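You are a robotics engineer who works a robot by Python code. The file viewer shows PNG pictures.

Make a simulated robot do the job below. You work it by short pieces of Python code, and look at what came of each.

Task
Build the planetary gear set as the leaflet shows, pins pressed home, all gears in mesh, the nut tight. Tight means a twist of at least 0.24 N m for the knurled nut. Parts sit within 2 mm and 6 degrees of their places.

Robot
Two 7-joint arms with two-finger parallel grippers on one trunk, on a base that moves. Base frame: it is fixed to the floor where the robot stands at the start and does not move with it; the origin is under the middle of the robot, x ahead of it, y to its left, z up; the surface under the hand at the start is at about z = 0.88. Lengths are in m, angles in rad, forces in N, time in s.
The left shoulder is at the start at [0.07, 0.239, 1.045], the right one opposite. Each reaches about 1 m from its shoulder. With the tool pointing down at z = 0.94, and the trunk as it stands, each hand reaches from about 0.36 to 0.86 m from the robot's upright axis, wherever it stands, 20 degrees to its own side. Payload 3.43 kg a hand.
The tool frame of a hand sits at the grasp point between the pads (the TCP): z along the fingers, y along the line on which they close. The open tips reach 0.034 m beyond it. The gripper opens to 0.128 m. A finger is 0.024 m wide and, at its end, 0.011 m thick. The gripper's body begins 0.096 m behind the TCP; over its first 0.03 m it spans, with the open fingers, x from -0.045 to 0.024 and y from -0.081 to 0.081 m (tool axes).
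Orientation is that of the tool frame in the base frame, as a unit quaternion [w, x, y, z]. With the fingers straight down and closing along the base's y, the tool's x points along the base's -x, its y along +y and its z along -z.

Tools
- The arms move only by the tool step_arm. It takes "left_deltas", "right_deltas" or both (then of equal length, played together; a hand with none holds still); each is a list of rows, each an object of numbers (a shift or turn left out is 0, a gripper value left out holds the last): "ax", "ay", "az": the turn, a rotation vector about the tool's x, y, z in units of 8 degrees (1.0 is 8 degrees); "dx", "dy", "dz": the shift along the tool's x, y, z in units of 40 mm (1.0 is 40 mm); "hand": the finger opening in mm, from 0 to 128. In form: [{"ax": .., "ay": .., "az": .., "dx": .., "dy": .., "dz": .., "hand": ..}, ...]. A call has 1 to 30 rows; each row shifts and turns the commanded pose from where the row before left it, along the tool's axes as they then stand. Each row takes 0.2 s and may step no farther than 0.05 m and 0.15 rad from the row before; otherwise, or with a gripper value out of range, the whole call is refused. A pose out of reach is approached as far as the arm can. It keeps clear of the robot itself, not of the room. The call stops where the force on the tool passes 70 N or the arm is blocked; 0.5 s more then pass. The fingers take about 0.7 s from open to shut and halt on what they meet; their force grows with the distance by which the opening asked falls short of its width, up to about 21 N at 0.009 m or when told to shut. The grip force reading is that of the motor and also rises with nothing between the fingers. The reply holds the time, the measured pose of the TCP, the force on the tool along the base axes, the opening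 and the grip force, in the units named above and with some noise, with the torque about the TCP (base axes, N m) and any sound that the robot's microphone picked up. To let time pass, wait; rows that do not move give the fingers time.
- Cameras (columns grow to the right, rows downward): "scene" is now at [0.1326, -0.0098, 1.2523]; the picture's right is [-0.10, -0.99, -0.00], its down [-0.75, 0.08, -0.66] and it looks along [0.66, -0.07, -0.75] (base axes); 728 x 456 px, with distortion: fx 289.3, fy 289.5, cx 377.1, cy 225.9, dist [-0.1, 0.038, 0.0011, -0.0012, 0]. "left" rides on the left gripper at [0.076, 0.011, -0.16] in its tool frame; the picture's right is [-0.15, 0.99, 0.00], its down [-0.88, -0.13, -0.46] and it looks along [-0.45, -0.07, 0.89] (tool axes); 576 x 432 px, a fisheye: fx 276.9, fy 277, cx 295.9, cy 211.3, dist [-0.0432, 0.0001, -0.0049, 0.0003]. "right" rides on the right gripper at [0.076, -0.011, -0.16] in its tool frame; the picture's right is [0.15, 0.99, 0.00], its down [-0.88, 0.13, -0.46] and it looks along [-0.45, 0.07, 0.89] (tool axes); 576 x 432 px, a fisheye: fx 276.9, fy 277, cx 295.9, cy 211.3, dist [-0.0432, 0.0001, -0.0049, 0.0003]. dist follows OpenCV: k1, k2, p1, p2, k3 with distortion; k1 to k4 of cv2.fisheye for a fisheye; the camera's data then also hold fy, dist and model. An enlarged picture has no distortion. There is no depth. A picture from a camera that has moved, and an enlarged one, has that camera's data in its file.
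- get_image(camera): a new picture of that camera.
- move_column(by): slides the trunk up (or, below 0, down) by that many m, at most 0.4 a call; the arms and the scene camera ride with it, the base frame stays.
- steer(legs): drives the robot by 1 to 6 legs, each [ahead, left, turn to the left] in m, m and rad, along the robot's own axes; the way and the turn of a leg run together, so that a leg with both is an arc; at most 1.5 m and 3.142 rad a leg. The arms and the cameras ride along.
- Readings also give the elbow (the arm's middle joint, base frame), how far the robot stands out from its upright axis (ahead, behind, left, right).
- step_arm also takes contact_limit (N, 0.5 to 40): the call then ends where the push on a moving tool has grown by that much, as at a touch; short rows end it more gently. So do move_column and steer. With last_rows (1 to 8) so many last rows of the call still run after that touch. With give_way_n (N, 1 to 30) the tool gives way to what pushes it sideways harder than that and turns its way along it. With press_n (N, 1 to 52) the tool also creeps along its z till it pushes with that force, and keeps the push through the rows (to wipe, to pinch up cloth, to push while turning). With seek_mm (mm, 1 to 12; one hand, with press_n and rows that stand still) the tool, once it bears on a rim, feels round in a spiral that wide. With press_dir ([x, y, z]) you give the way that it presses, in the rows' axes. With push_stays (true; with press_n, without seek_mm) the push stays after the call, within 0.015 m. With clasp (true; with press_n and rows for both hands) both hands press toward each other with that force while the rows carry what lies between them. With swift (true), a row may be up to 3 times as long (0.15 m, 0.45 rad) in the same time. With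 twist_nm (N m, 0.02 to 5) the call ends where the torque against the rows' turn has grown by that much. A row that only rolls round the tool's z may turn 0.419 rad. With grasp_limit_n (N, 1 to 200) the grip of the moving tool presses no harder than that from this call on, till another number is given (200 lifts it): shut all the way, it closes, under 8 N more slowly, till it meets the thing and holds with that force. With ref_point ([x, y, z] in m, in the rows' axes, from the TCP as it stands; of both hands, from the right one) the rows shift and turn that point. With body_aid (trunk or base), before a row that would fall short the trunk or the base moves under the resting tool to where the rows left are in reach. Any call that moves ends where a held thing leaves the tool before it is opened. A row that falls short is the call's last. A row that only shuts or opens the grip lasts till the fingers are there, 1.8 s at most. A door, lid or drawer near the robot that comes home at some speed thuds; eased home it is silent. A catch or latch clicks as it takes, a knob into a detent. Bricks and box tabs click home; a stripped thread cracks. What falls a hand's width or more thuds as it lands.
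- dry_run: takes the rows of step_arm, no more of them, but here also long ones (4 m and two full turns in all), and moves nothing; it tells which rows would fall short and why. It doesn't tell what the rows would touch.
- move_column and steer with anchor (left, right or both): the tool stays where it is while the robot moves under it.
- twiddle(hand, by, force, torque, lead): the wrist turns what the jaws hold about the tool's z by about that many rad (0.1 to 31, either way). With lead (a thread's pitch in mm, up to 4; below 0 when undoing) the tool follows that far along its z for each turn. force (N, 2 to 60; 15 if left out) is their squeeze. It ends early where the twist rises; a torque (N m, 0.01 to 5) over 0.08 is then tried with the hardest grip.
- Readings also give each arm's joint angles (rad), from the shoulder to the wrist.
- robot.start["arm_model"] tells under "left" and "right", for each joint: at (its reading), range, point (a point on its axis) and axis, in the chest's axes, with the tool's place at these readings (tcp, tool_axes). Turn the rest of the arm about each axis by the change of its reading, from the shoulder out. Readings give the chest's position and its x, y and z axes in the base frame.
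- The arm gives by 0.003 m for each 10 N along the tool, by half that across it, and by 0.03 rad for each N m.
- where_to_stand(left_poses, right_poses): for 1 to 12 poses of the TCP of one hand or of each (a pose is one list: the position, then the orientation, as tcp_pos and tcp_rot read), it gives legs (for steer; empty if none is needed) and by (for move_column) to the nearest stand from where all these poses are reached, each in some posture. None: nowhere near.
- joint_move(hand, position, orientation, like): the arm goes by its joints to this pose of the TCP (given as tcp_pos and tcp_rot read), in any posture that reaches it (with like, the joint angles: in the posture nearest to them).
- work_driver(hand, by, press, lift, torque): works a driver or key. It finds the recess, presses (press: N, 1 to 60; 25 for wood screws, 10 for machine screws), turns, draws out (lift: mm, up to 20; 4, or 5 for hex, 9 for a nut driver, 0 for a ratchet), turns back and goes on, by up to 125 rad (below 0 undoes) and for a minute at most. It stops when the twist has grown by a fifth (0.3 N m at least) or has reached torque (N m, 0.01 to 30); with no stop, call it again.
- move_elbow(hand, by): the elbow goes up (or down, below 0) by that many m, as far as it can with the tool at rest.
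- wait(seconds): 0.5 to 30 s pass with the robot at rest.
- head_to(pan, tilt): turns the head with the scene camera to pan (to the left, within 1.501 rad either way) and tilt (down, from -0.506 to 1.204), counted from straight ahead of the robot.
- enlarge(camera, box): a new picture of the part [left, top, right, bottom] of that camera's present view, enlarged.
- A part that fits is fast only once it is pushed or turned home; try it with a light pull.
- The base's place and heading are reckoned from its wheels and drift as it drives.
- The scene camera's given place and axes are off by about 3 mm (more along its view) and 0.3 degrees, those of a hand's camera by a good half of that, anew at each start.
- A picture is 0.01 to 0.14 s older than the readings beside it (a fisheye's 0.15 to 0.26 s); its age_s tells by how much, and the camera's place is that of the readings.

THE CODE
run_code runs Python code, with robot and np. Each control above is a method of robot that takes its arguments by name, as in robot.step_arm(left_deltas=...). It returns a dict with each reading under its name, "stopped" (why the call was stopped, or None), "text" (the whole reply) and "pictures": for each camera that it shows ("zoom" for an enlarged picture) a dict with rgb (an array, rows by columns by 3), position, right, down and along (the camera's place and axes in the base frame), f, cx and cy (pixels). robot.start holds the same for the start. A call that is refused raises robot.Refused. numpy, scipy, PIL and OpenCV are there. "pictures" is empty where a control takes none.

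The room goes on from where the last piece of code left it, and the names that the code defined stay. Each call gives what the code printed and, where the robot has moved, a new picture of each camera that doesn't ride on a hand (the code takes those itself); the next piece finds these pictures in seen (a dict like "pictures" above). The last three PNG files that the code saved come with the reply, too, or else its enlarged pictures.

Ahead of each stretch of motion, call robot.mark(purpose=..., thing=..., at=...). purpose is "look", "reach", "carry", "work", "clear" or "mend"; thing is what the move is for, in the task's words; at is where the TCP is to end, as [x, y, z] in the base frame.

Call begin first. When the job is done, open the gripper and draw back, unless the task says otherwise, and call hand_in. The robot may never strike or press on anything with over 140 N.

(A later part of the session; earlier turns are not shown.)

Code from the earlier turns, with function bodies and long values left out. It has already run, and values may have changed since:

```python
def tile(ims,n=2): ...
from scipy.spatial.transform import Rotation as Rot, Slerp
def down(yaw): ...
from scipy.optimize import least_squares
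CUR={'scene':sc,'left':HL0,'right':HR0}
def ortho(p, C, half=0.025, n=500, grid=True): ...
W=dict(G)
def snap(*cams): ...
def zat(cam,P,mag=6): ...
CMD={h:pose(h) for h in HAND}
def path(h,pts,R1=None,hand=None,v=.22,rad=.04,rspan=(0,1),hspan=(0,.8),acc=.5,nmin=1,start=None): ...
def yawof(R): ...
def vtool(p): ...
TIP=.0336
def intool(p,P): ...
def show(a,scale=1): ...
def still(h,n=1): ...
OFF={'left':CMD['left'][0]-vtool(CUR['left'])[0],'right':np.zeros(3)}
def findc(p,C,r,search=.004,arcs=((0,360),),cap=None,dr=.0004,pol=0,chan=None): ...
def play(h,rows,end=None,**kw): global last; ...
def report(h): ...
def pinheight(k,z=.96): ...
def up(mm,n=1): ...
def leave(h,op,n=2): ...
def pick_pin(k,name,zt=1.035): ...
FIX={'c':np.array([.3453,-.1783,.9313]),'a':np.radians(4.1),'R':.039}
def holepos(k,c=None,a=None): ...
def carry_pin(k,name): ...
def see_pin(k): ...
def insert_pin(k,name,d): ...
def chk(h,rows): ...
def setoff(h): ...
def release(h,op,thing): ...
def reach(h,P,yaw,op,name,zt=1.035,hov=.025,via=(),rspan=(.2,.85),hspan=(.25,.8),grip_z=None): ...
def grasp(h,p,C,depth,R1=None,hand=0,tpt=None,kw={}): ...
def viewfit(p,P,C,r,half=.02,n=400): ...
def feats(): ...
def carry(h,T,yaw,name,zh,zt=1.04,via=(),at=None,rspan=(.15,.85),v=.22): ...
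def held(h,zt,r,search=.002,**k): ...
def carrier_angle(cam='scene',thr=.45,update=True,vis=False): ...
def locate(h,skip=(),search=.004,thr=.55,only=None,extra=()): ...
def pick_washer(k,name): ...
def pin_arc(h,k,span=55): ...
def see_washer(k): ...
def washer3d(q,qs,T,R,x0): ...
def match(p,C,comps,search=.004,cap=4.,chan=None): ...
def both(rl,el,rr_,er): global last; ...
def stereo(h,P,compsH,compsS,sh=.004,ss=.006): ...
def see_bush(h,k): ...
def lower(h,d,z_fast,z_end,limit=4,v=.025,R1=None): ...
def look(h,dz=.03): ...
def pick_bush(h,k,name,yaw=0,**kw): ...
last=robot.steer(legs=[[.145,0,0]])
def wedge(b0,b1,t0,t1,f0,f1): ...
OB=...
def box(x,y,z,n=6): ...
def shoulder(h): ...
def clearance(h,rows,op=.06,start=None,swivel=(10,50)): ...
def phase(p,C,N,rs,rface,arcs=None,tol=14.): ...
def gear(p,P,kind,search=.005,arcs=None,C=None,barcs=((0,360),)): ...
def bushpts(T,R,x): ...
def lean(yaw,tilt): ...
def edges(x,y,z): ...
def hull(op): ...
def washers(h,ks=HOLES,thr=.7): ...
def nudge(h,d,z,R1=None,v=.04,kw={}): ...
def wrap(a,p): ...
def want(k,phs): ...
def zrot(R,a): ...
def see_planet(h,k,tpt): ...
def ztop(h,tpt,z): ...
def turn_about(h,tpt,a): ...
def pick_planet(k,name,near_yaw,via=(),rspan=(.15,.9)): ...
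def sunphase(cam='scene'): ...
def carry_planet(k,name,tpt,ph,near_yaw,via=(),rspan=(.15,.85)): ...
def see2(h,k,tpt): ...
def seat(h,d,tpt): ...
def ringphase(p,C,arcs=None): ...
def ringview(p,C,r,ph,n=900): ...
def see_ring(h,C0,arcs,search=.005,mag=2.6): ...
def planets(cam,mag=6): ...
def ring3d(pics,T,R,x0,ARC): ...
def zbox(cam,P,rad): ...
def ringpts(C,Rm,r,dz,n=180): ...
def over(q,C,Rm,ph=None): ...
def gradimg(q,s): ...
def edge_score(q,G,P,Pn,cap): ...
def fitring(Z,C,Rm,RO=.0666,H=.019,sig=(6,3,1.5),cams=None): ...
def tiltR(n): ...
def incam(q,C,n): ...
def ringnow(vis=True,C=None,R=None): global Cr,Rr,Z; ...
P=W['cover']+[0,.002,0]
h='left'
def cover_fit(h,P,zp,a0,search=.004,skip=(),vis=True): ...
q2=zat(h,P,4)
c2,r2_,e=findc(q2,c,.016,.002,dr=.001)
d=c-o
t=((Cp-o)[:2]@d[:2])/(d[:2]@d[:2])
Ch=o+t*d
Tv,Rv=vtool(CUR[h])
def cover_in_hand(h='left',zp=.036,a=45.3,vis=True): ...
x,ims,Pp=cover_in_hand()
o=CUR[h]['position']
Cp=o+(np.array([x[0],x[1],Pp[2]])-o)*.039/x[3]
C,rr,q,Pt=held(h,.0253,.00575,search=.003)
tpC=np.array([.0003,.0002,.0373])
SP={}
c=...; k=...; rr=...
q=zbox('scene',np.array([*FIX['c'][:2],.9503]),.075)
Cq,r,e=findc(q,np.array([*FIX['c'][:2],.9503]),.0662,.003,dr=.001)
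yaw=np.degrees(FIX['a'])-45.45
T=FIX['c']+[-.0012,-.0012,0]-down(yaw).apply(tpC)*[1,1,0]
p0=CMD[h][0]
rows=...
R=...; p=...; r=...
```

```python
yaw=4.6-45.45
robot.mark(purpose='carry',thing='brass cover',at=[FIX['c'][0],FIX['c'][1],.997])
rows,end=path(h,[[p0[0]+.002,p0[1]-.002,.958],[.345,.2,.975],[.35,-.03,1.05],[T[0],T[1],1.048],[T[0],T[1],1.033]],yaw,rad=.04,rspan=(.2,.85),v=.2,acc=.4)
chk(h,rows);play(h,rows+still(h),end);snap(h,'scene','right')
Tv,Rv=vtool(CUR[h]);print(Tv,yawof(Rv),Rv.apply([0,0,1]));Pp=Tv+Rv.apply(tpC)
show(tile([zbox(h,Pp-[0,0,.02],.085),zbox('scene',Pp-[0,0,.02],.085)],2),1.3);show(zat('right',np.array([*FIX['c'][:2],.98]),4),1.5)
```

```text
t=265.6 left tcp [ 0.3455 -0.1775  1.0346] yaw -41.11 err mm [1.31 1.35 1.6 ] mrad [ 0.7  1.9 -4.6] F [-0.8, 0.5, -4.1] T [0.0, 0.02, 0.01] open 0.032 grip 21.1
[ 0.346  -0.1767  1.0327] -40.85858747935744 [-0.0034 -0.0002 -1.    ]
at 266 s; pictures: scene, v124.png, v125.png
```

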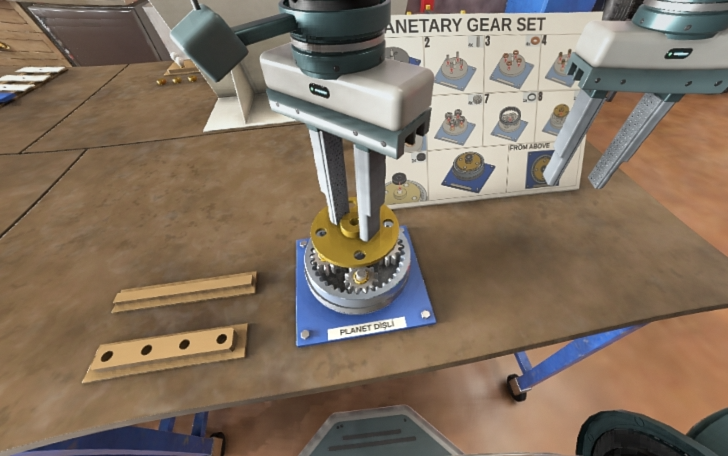

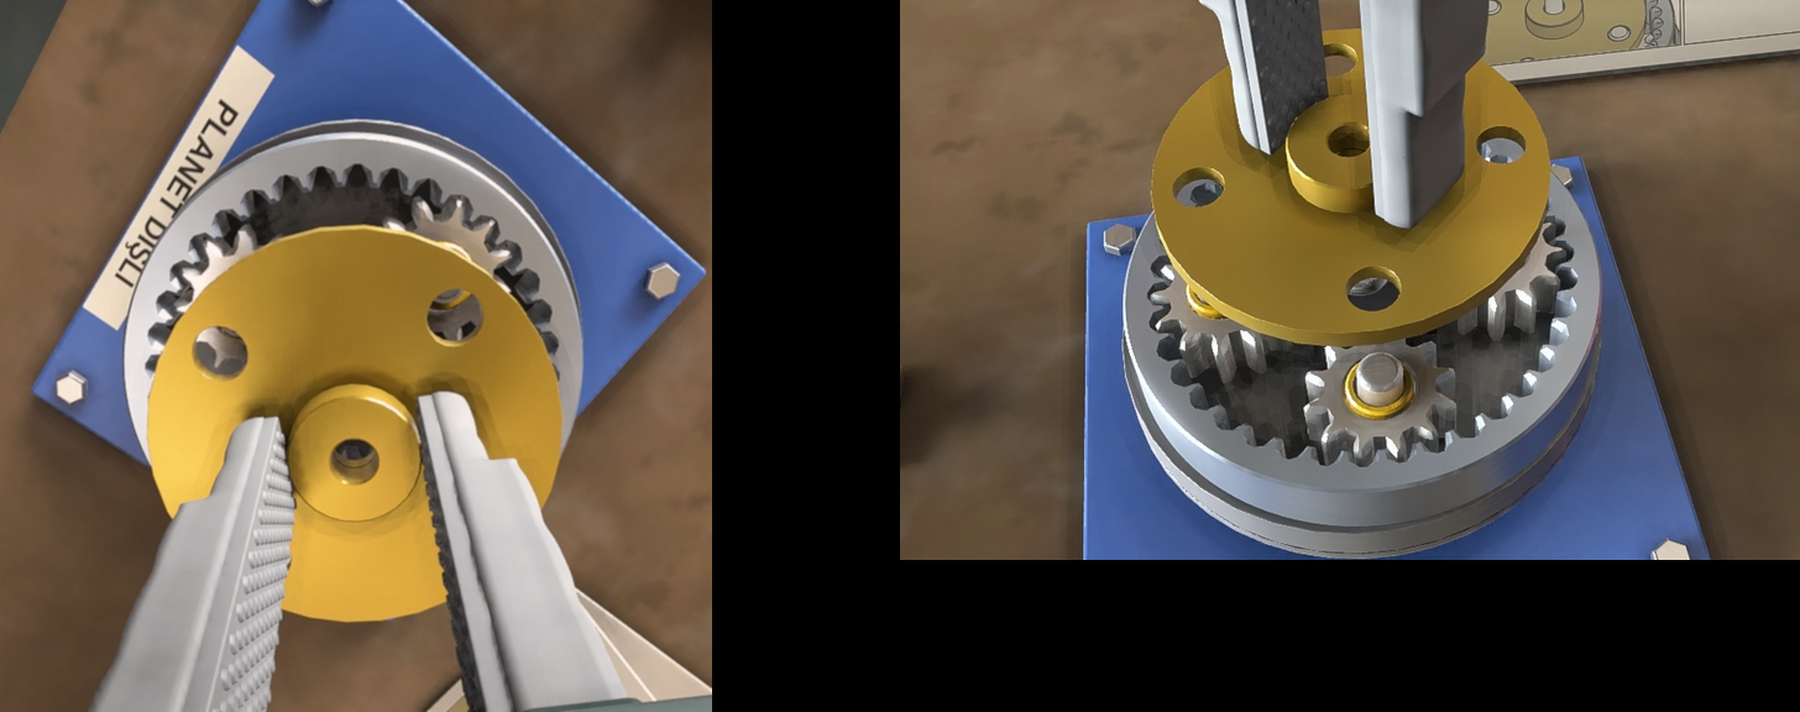

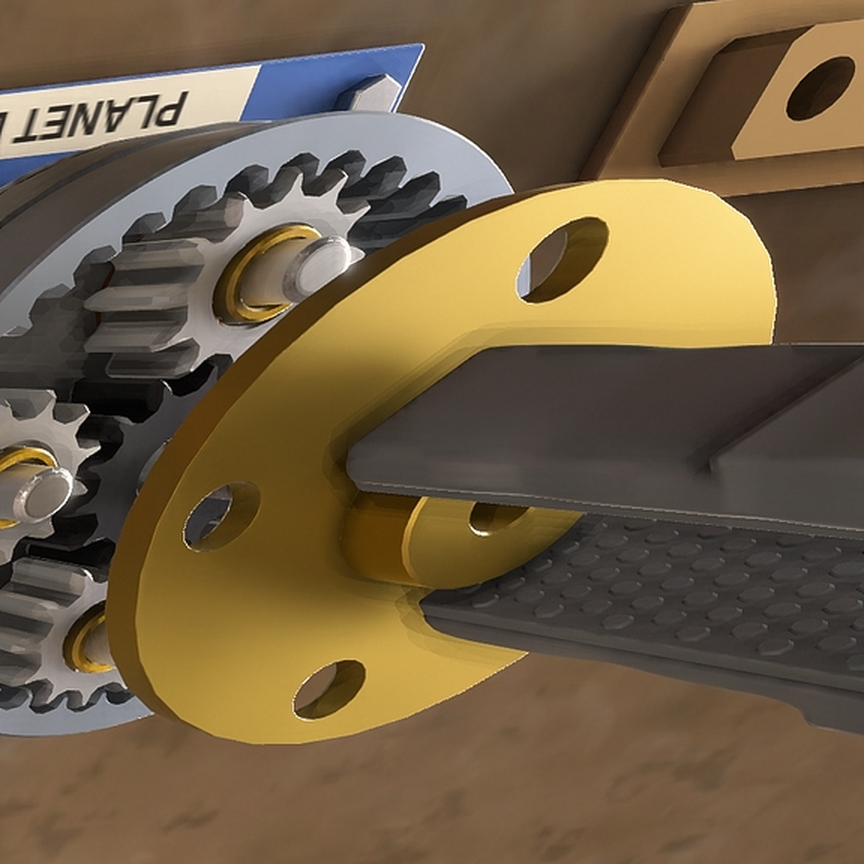

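```python
def cover_state():
    snap('left','scene');Tv,Rv=vtool(CUR['left']);Pp=Tv+Rv.apply(tpC);print('tcp',Tv,'yaw',round(yawof(Rv),2),'plate',Pp)
    print('hand');xh,i1=cover_fit('left',Pp,Pp[2],45.45+yawof(Rv),search=.002,skip=(0,3))
    print('scene');xs,i2=cover_fit('scene',Pp,Pp[2],45.45+yawof(Rv),search=.003,skip=(0,))
    return xh,xs,i1+i2,Pp
xh,xs,ims,Pp=cover_state()
Rg=np.array([*FIX['c'][:2],.9503])
q=zbox('left',Rg,.075);Cq,r,e=findc(q,Rg,.0662,.003,dr=.001,arcs=((50,230),));print('ring in hand cam',Cq,r,e);v1=viewfit(q,Rg,Cq,r,.075,800)
q=zbox('scene',Rg,.075);Cs,r,e=findc(q,Rg,.0666,.003,dr=.001,arcs=((80,290),));print('ring in scene',Cs,r,e,'before',SP['ring']);v2=viewfit(q,Rg,Cs,r,.075,800)
c,rr,e=findc(zat('scene',SP['hnear']),SP['hnear'],.0048,.003,dr=0);print('near pin',c,SP['hnear'],e)
show(tile(ims,5));show(tile([v1,v2]))
```

```text
tcp [ 0.346  -0.1767  1.0327] yaw -40.86 plate [ 0.3458 -0.1763  0.9954]
hand
   1 [ 0.3426 -0.1377  0.9954] 6.53 0.67
   2 [ 0.3068 -0.1797  0.9954] 6.53 0.68
  centre [ 0.3457 -0.1766] angle 4.5 R 39.02 [-0. -0.  0. -0.]
scene
   1 [ 0.3439 -0.1384  0.9954] 6.6 0.65
   2 [ 0.3078 -0.1807  0.9954] 6.53 0.68
   3 [ 0.3501 -0.2167  0.9954] 6.53 0.71
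  centre [ 0.347  -0.1775] angle 4.54 R 39.28 [-0.01  0.    0.01  0.01  0.   -0.01]
ring in hand cam [ 0.344  -0.1755  0.9503] 0.06653333333333333 0.7638296058602154
ring in scene [ 0.3459 -0.178   0.9503] 0.06676666666666667 0.6771324613314436 before [ 0.3457 -0.1781  0.9503]
near pin [ 0.3056 -0.1805  0.9625] [ 0.3056 -0.1806  0.9625] 0.6542712709234719
at 266 s; pictures: v126.png, v127.png
```

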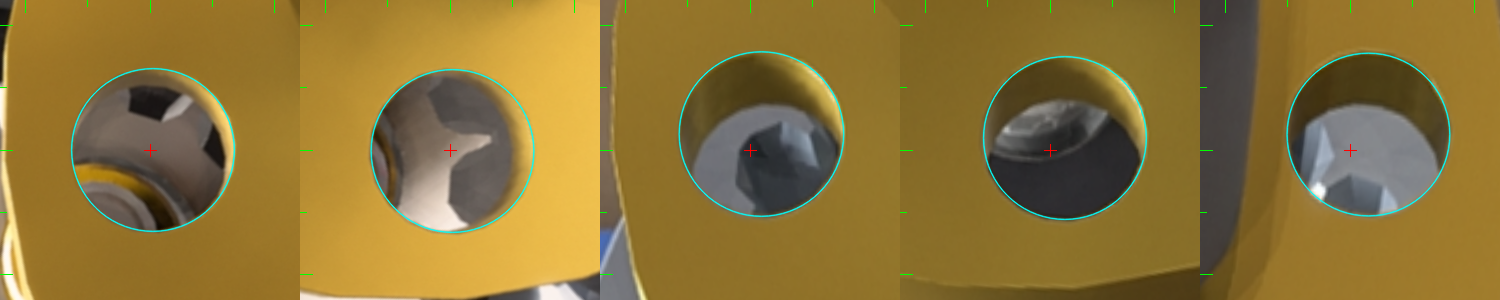

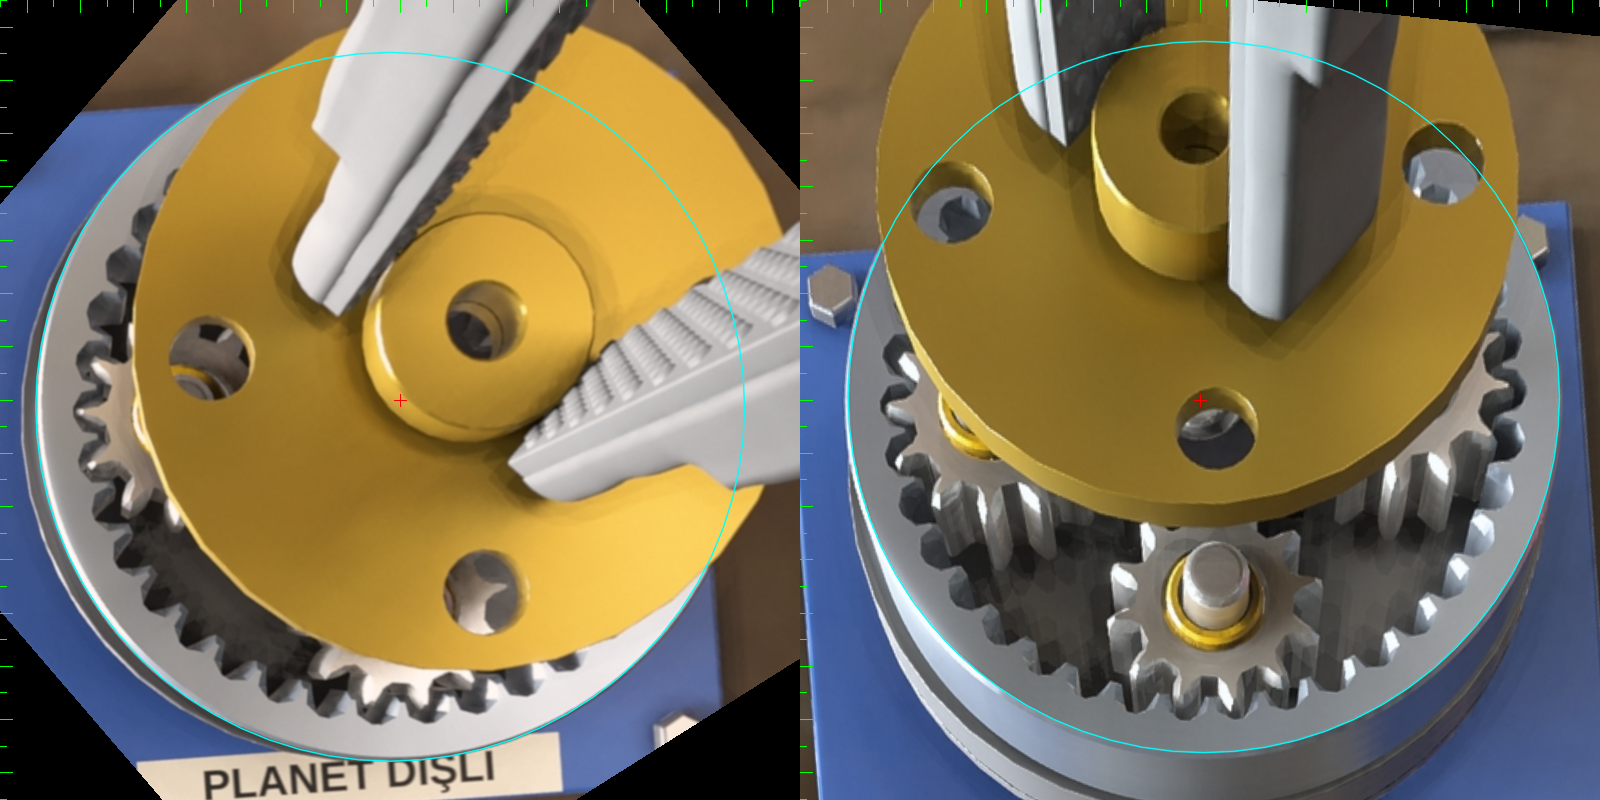

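```python
snap('right');o=CUR['right']['position'];print(o)
xr,ims=cover_fit('right',Pp,Pp[2],4.5,search=.004,skip=(1,))
for k in ('hnear','hright'):
    q=zat('right',SP[k]);c,rr,e=findc(q,SP[k],.0048,.004,dr=0);print(k,c,(c-SP[k])*1000,e);ims.append(viewfit(q,SP[k],c,rr,.012,300))
q=zbox('right',Rg,.075);Cs,r,e=findc(q,Rg,.0666,.004,dr=.001,arcs=((150,380),));print('ring in right',Cs,r,e);v2=viewfit(q,Rg,Cs,r,.075,800)
show(tile(ims,5))
Ph=Tv+Rv.apply([0,0,.0265]);q=zat('left',Ph);Pt=np.array([*FIX['c'][:2],.9814])
Pl=SP['hleft'];q3=zat('left',Pl);
show(tile([v2,ortho(q,Pt,.016,800)]));show(ortho(q3,Pl,.016,600))
```

```text
[ 0.313  -0.4688  1.2009]
   0 [ 0.3847 -0.1699  0.9954] 6.53 0.84
   2 [ 0.3058 -0.1768  0.9954] 6.53 0.8
   3 [ 0.3484 -0.2127  0.9954] 6.47 0.6
  centre [ 0.3452 -0.1733] angle 4.86 R 39.58 [-0.09 -0.04 -0.04  0.09  0.13 -0.05]
hnear [ 0.3045 -0.1778  0.9625] [-1.04  2.8   0.  ] 0.5528717334992328
hright [ 0.3484 -0.2138  0.9625] [-0.36  2.2   0.  ] 0.6842901527211218
ring in right [ 0.3436 -0.1749  0.9503] 0.06743333333333335 0.5187645495845775
at 266 s; pictures: v128.png, v129.png, v130.png
```

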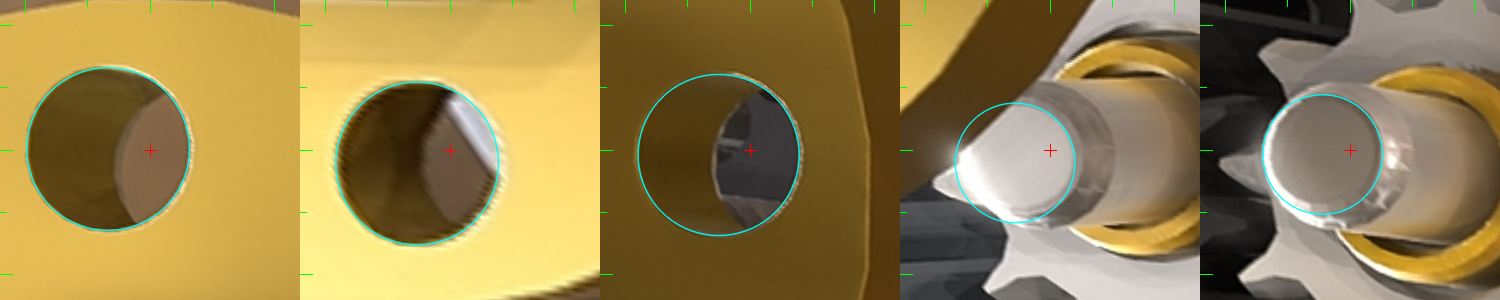

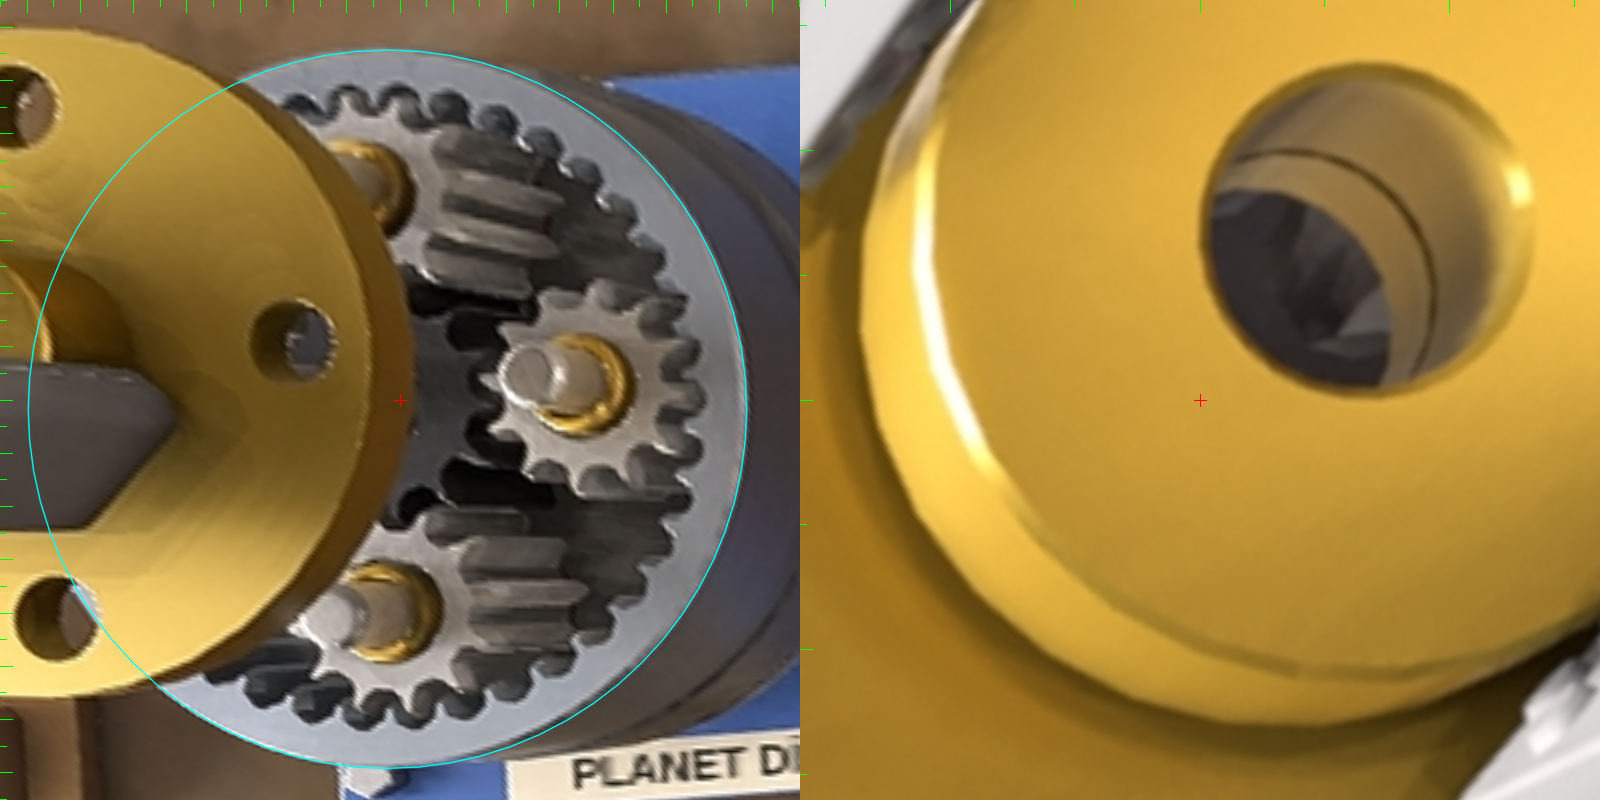

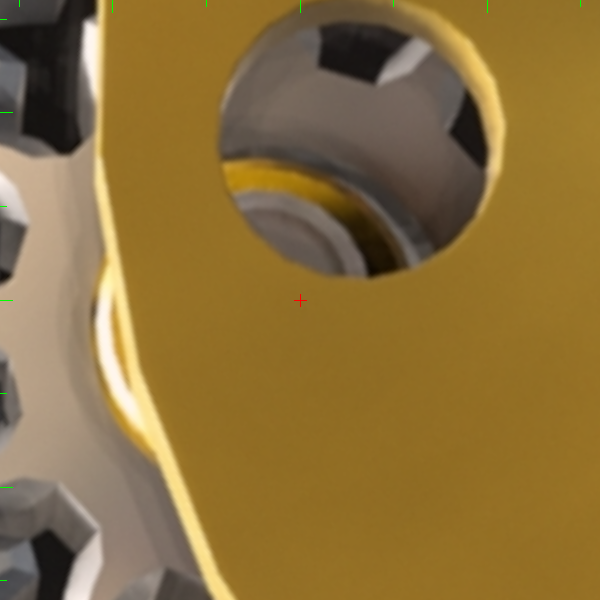

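```python
z=lower('left',(-.0007,.0006),1.028,.9945,limit=4,v=.02)
print(last['stopped']);Tv,Rv=vtool(CUR[h]);Pp=Tv+Rv.apply(tpC);print(Tv,Pp)
show(tile([zbox(h,Pp,.072),zbox('scene',Pp,.072)],2),1.4)
```

```text
t=267.6 left tcp [ 0.3446 -0.1767  1.0185] yaw -41.11 err mm [ 1.11  1.55 23.75] mrad [ 1.9 -0.7 -4.6] F [2.3, 1.2, -5.2] T [-0.01, -0.09, 0.0] open 0.032 grip 20.9
   > stopped in row 7 (left hand): the force on the tool changed by as much as was asked; the commanded pose now lies on the row's line, as far along as the tool got
z 1.0174
stopped in row 7 (left hand): the force on the tool changed by as much as was asked; the commanded pose now lies on the row's line, as far along as the tool got
[ 0.3456 -0.1767  1.0174] [ 0.3455 -0.1763  0.9801]
at 268 s; pictures: scene, v131.png
```

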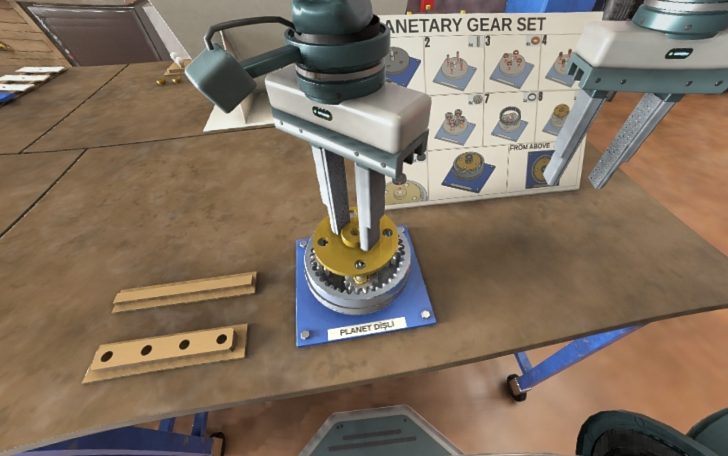

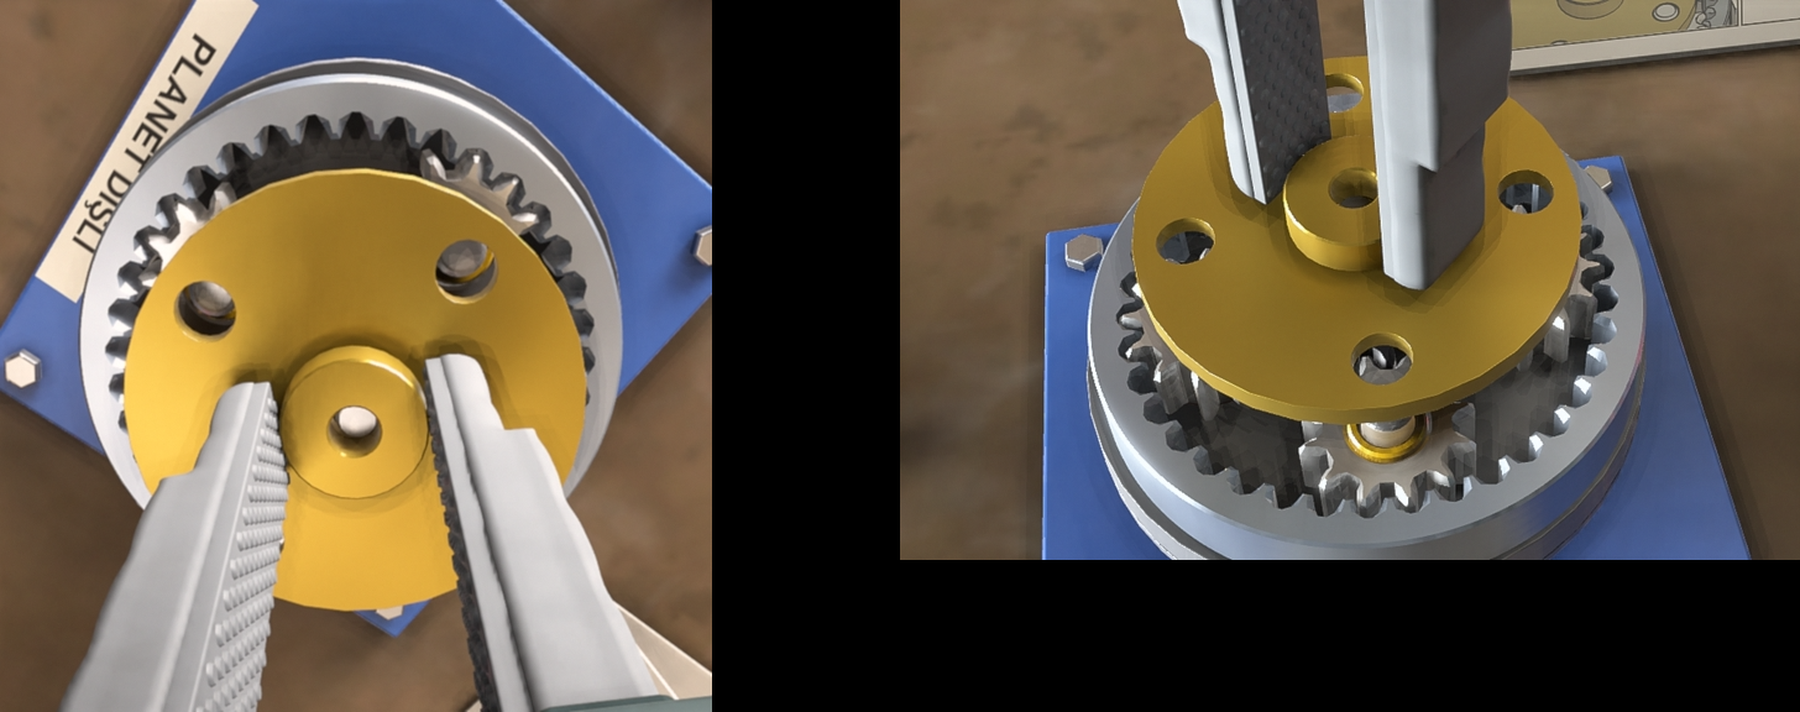

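```python
xh,xs,ims,Pp=cover_state();o=[]
for k in ('hleft','hnear'):
    q=zat('left',SP[k]);c,rr,e=findc(q,SP[k],.0048,.003,dr=0,arcs=((-110,30),) if k=='hleft' else ((-130,10),));print(k,c,e);o.append(viewfit(q,SP[k],c,[rr,.006],.012,500))
Pt=np.array([*FIX['c'][:2],.9814]);q=zat('left',Pt);c,rr,e=findc(q,Pt,.004,.003,dr=0,arcs=((-130,50),));print('post',c,e);o.append(viewfit(q,Pt,c,rr,.012,500))
show(tile(o,3))
```

```text
tcp [ 0.3456 -0.1767  1.0174] yaw -40.95 plate [ 0.3455 -0.1763  0.9801]
hand
   1 [ 0.3424 -0.1377  0.9801] 6.47 0.68
   2 [ 0.3065 -0.1795  0.9801] 6.53 0.69
  centre [ 0.3454 -0.1766] angle 4.36 R 38.97 [ 0. -0.  0.  0.]
scene
   1 [ 0.3422 -0.1384  0.9801] 6.6 0.66
   2 [ 0.3061 -0.1805  0.9801] 6.6 0.61
   3 [ 0.3486 -0.2164  0.9801] 6.47 0.72
  centre [ 0.3453 -0.1774] angle 4.62 R 39.19 [-0.06  0.07  0.13 -0.01 -0.07 -0.06]
hleft [ 0.3432 -0.1376  0.9625] 0.6511107750051721
hnear [ 0.3066 -0.1806  0.9625] 0.6549744503578204
post [ 0.3459 -0.1763  0.9814] 0.7516450538518014
at 268 s; pictures: v132.png
```

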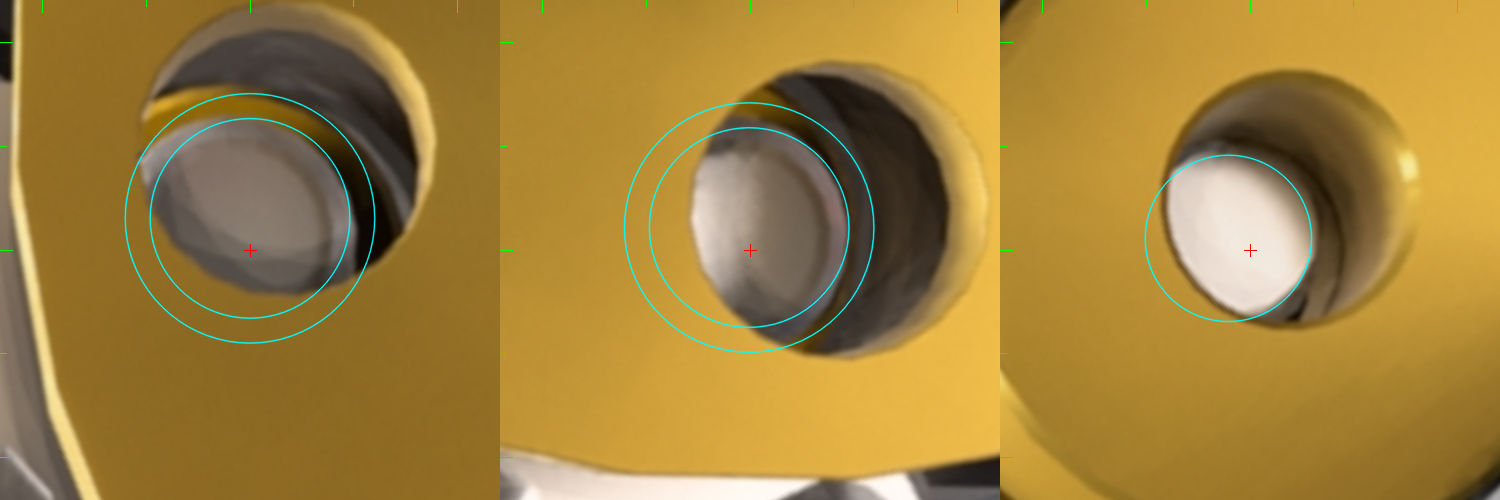

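```python
z=lower('left',(.0005,.0003),1.013,.9935,limit=6,v=.018)
print(last['stopped']);Tv,Rv=vtool(CUR[h]);Pp=Tv+Rv.apply(tpC);print(Tv,Pp)
show(tile([zbox(h,Pp,.072),zbox('scene',Pp,.072)],2),1.4)
```

```text
t=269.6 left tcp [ 0.3464 -0.1779  0.9992] yaw -41.11 err mm [2.41 0.05 5.7 ] mrad [ 0.7  1.9 -4.6] F [0.7, -0.8, -3.7] T [-0.04, 0.0, -0.02] open 0.032 grip 20.8
   > stopped in row 7 (left hand): the force on the tool changed by as much as was asked; the commanded pose now lies on the row's line, as far along as the tool got
z 0.9973
stopped in row 7 (left hand): the force on the tool changed by as much as was asked; the commanded pose now lies on the row's line, as far along as the tool got
[ 0.3456 -0.1772  0.9973] [ 0.3453 -0.1768  0.96  ]
at 270 s; pictures: scene, v133.png
```

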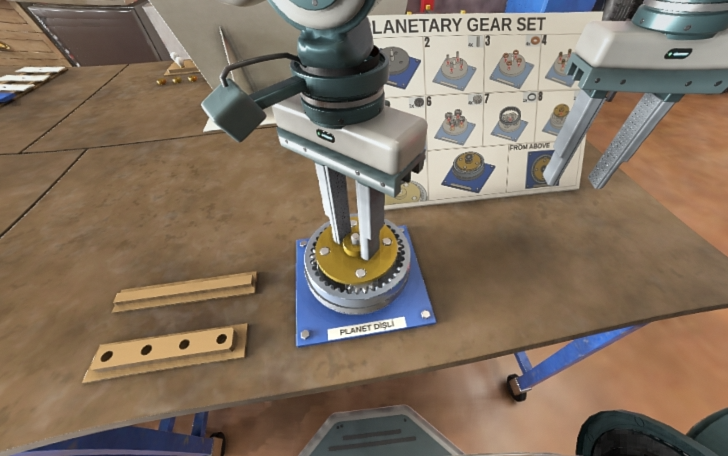

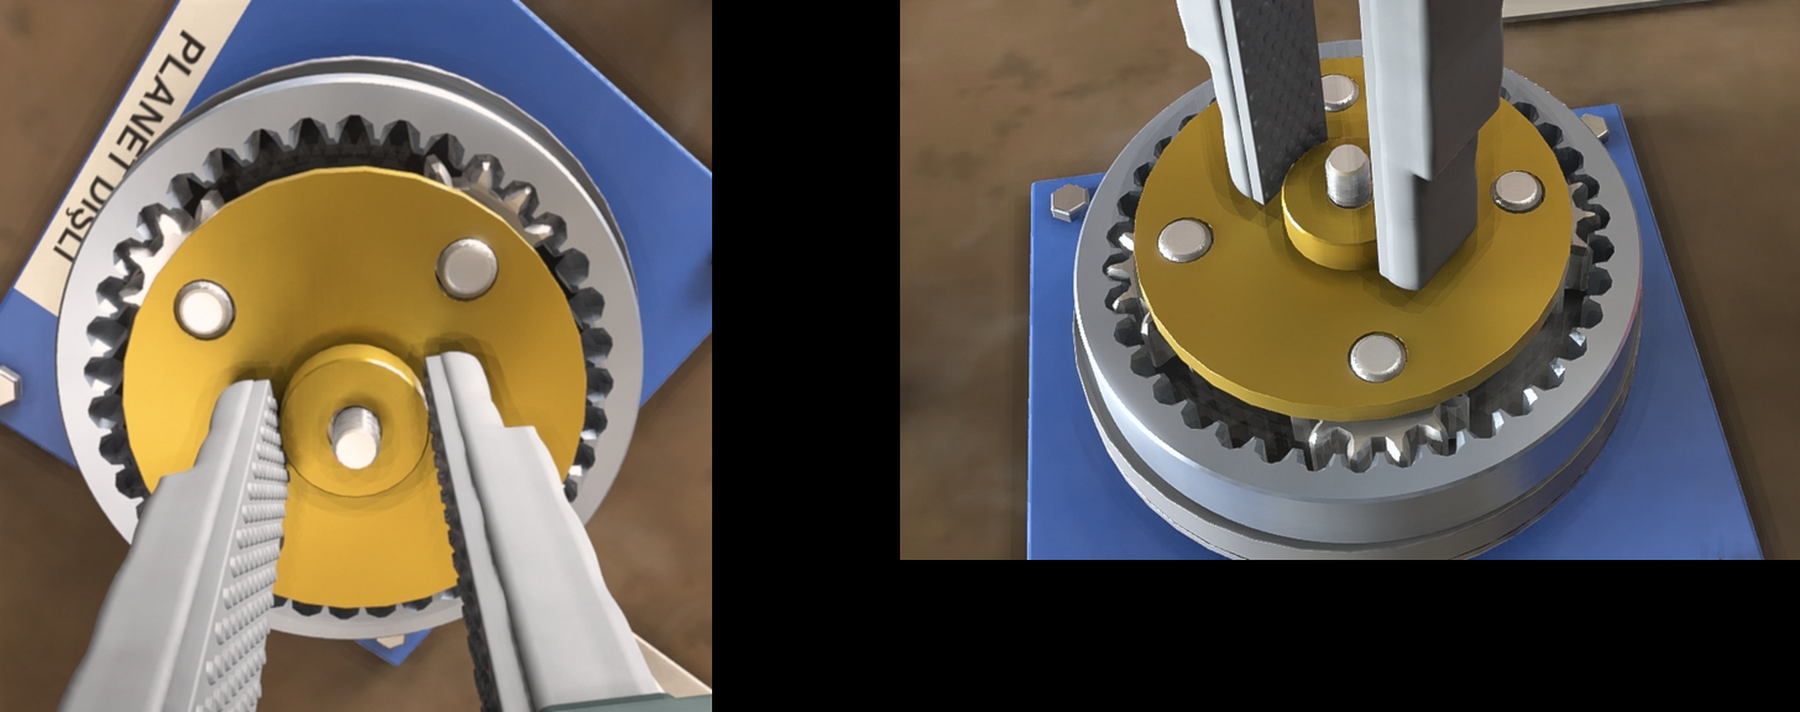

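```python
N=W['nut'].copy();q=zat('scene',N);c,r,e=findc(q,N,.00525,.005,dr=.0005);c2,r2_,e2=findc(q,c,.0168,.003,dr=.001);print(c,r,e,c2,r2_,e2)
show(tile([q,viewfit(q,N,c,[r,r2_],.03,456)]),1.4)
N=c;p0=CMD[h][0];T=N+OFF[h]*[1,1,0];zh=N[2]+TIP+.022
for yaw in (0,15,30):
    pts=[[p0[0],p0[1],1.035],[.45,-.06,1.03],[.63,-.03,.985],[T[0]+.01,T[1]+.06,.965],[T[0],T[1],zh]]
    rows,end=path(h,pts,yaw,rad=.05,rspan=(.1,.6));r3,e3=path(h,[[T[0],T[1],.917]],start=end)
    print(yaw,len(rows),robot.dry_run(left_deltas=rows+r3)['text'][:200]);clearance(h,rows+r3,op=.054)
```

```text
[ 0.6889 -0.1296  0.893 ] 0.004750000000000001 0.18980114937115664 [ 0.6921 -0.1278  0.893 ] 0.016633333333333333 0.2036478962970494
0 15 every row is in reach
clearance (hand, forearm) {'leaflet': array([0.014, 0.036]), 'board': array([0.099, 0.107])} shoulder-wrist 0.421 0.67
15 19 every row is in reach
clearance (hand, forearm) {'leaflet': array([0.02 , 0.036]), 'board': array([0.099, 0.107])} shoulder-wrist 0.42 0.67
30 24 every row is in reach
clearance (hand, forearm) {'leaflet': array([0.   , 0.036]), 'board': array([0.092, 0.107])} shoulder-wrist 0.42 0.67
at 270 s; pictures: scene, v134.png
```

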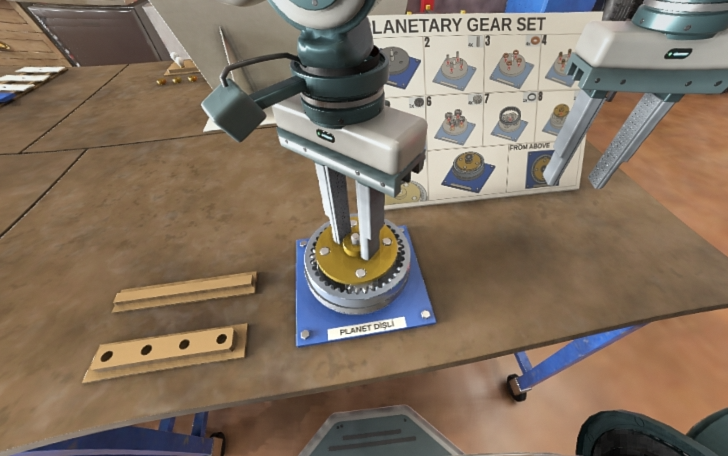

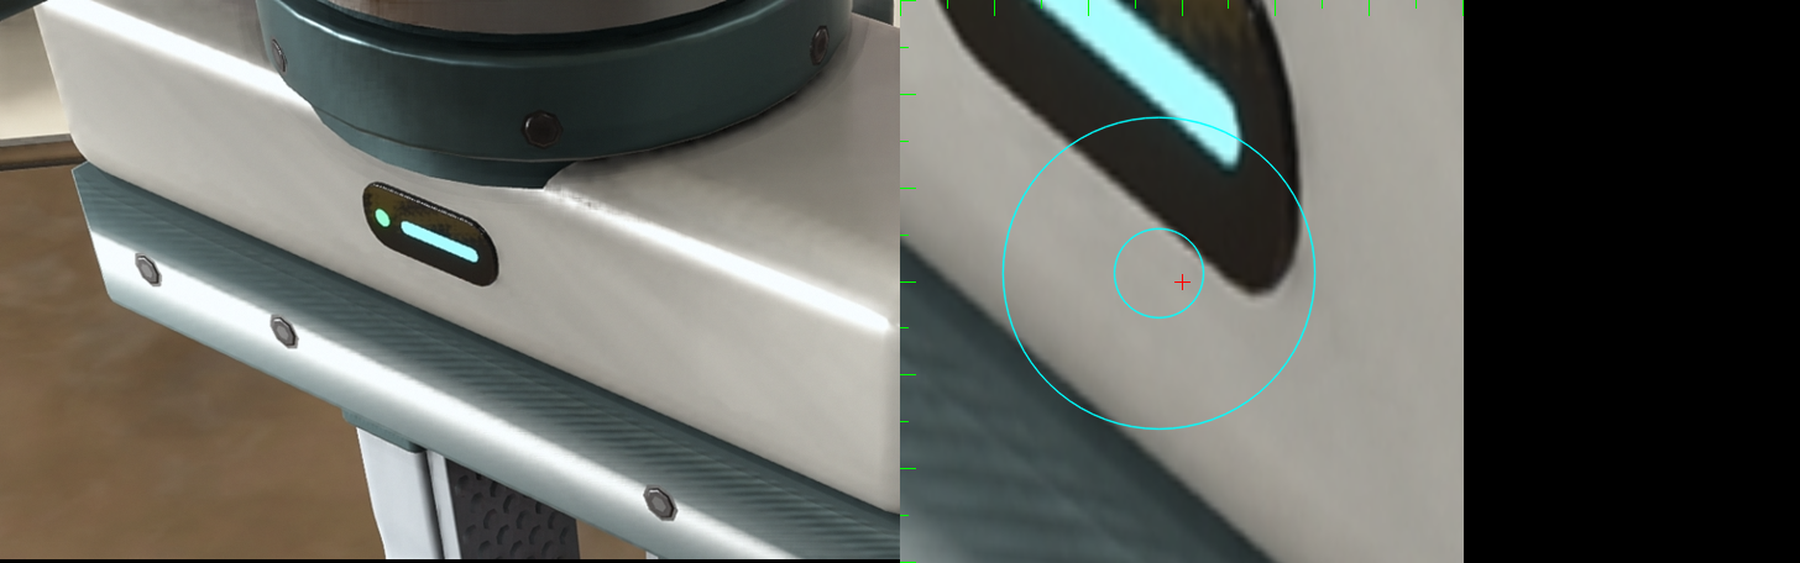

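```python
N=W['nut'].copy();T=N+OFF[h]*[1,1,0];zh=N[2]+TIP+.022
L=OB['leaflet'].data;print(L.min(0),L.max(0),len(L))
for yaw in (-30,-20,-10,0,10,20):
    o=[]
    for z in (.917,zh,.97):
        Hh=np.array([T[0],T[1],z])+down(yaw).apply(hull(.054));d,i=OB['leaflet'].query(Hh);k=d.argmin();o.append((round(d[k],3),np.round(hull(.054)[k],3),np.round(L[i[k]],3)))
    print(yaw,o)
for yaw in (-10,0):
  for via in ([[.45,-.04,1.03],[.63,.0,.98],[.705,-.05,.955]],[[.44,-.03,1.03],[.66,.0,.97],[.71,-.06,.952]]):
    pts=[[p0[0],p0[1],1.035]]+via+[[T[0],T[1],zh]]
    rows,end=path(h,pts,yaw,rad=.05,rspan=(.1,.6));r3,e3=path(h,[[T[0],T[1],.917]],start=end)
    print(yaw,len(rows),robot.dry_run(left_deltas=rows+r3)['text'][:200]);clearance(h,rows+r3,op=.054)
```

```text
[ 0.477 -0.617  0.88 ] [ 0.698 -0.185  1.152] 5040
-30 [(np.float64(0.012), array([-0.012, -0.044,  0.034]), array([ 0.668, -0.185,  0.88 ])), (np.float64(0.035), array([ 0.008, -0.048, -0.208]), array([ 0.626, -0.187,  1.152])), (np.float64(0.027), array([ 0.025, -0.066, -0.142]), array([ 0.612, -0.188,  1.127]))]
-20 [(np.float64(0.013), array([-0.004, -0.044,  0.034]), array([ 0.668, -0.185,  0.88 ])), (np.float64(0.034), array([ 0.024, -0.042, -0.208]), array([ 0.626, -0.187,  1.152])), (np.float64(0.032), array([ 0.025, -0.066, -0.142]), array([ 0.612, -0.188,  1.127]))]
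-10 [(np.float64(0.012), array([ 0.012, -0.044,  0.034]), array([ 0.668, -0.185,  0.88 ])), (np.float64(0.035), array([ 0.024, -0.042, -0.208]), array([ 0.626, -0.187,  1.152])), (np.float64(0.041), array([ 0.025, -0.066, -0.142]), array([ 0.616, -0.195,  1.133]))]
0 [(np.float64(0.011), array([ 0.012, -0.044,  0.034]), array([ 0.668, -0.185,  0.88 ])), (np.float64(0.034), array([ 0.037, -0.031, -0.208]), array([ 0.626, -0.187,  1.152])), (np.float64(0.042), array([ 0.037, -0.031, -0.208]), array([ 0.626, -0.187,  1.152]))]
10 [(np.float64(0.017), array([ 0.012, -0.044,  0.034]), array([ 0.668, -0.185,  0.88 ])), (np.float64(0.029), array([ 0.093, -0.012, -0.148]), array([ 0.596, -0.189,  1.096])), (np.float64(0.029), array([ 0.093, -0.012, -0.148]), array([ 0.606, -0.188,  1.115]))]
20 [(np.float64(0.009), array([ 0.11 , -0.012, -0.165]), array([ 0.589, -0.19 ,  1.084])), (np.float64(0.011), array([ 0.11 , -0.012, -0.148]), array([ 0.596, -0.189,  1.096])), (np.float64(0.013), array([ 0.093, -0.012, -0.148]), array([ 0.606, -0.188,  1.115]))]
-10 15 every row is in reach
clearance (hand, forearm) {'leaflet': array([0.012, 0.033]), 'board': array([0.097, 0.102])} shoulder-wrist 0.422 0.67
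-10 16 every row is in reach
clearance (hand, forearm) {'leaflet': array([0.012, 0.033]), 'board': array([0.092, 0.097])} shoulder-wrist 0.422 0.67
0 15 every row is in reach
clearance (hand, forearm) {'leaflet': array([0.011, 0.033]), 'board': array([0.097, 0.102])} shoulder-wrist 0.422 0.67
0 16 every row is in reach
clearance (hand, forearm) {'leaflet': array([0.011, 0.033]), 'board': array([0.092, 0.097])} shoulder-wrist 0.422 0.67
at 270 s; pictures: scene
```

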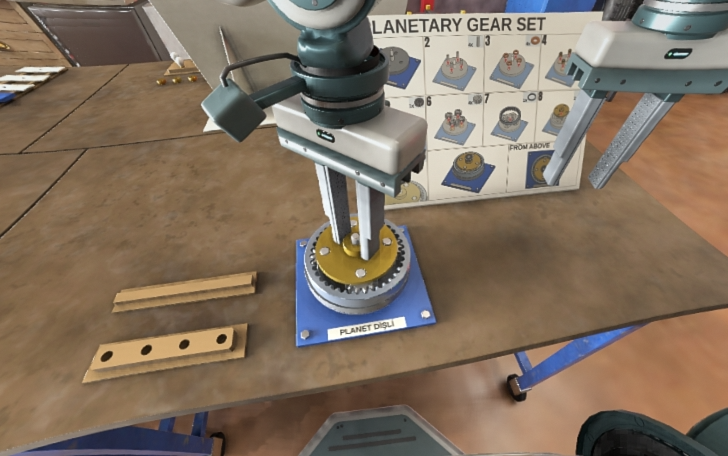

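```python
h='left';p0=CMD[h][0];T=N+[-.001,0,0]
pts=[[p0[0],p0[1],1.035],[.45,-.04,1.03],[.63,.0,.98],[.705,-.05,.955],[T[0],T[1],zh]]
rows,end=path(h,pts,0,rad=.05,rspan=(.1,.6),v=.2,acc=.4);chk(h,rows);clearance(h,rows,op=.05)
release(h,50,'brass cover')
robot.mark(purpose='reach',thing='knurled nut',at=[N[0],N[1],.917])
play(h,rows+still(h),end);snap(h,'scene');setoff(h)
print(last['text'][:330])
show(tile([zat(h,N,4),zat('scene',FIX['c']+[0,0,.025],4)],2),1.3);show(tile([CUR[h],zat('scene',N)]),1.3)
```

```text
clearance (hand, forearm) {'leaflet': array([0.034, 0.04 ]), 'board': array([0.095, 0.1  ])} shoulder-wrist 0.421 0.669
t=270.4 left tcp [ 0.3452 -0.1755  0.9993] yaw -41.11 err mm [1.21 2.45 1.99] mrad [ 3.3  3.1 -4.6] F [0.2, 0.2, 0.4] T [0.0, 0.0, 0.02] open 0.0497 grip 0.0
t=274.5 left tcp [ 0.6888 -0.1325  0.9484] yaw -0.34 err mm [ 1.8 -0.5 -0.2] mrad [-2.  6. -6.] F [-0.4, 0.7, 0.2] T [0.0, 0.04, 0.02] open 0.0497 grip 0.0
time_s: 274.5
left_tcp_pos: [0.6888, -0.1325, 0.9484]
left_tcp_rot: [-0.003, 0.003, 1.0, -0.001]
left_wrist_force: [-0.4, 0.7, 0.2]
left_torque: [0.0, 0.04, 0.02]
left_opening: 0.0497
left_grip_force: 0.0
left_joint angles: [1.913, 0.211, -1.792, 1.21, -1.204, 1.555, -2.189]
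left_elbow: [0.4665, 0.1275, 1.1837]
right_tcp_pos: [0
at 275 s; pictures: scene, v135.png, v136.png
```

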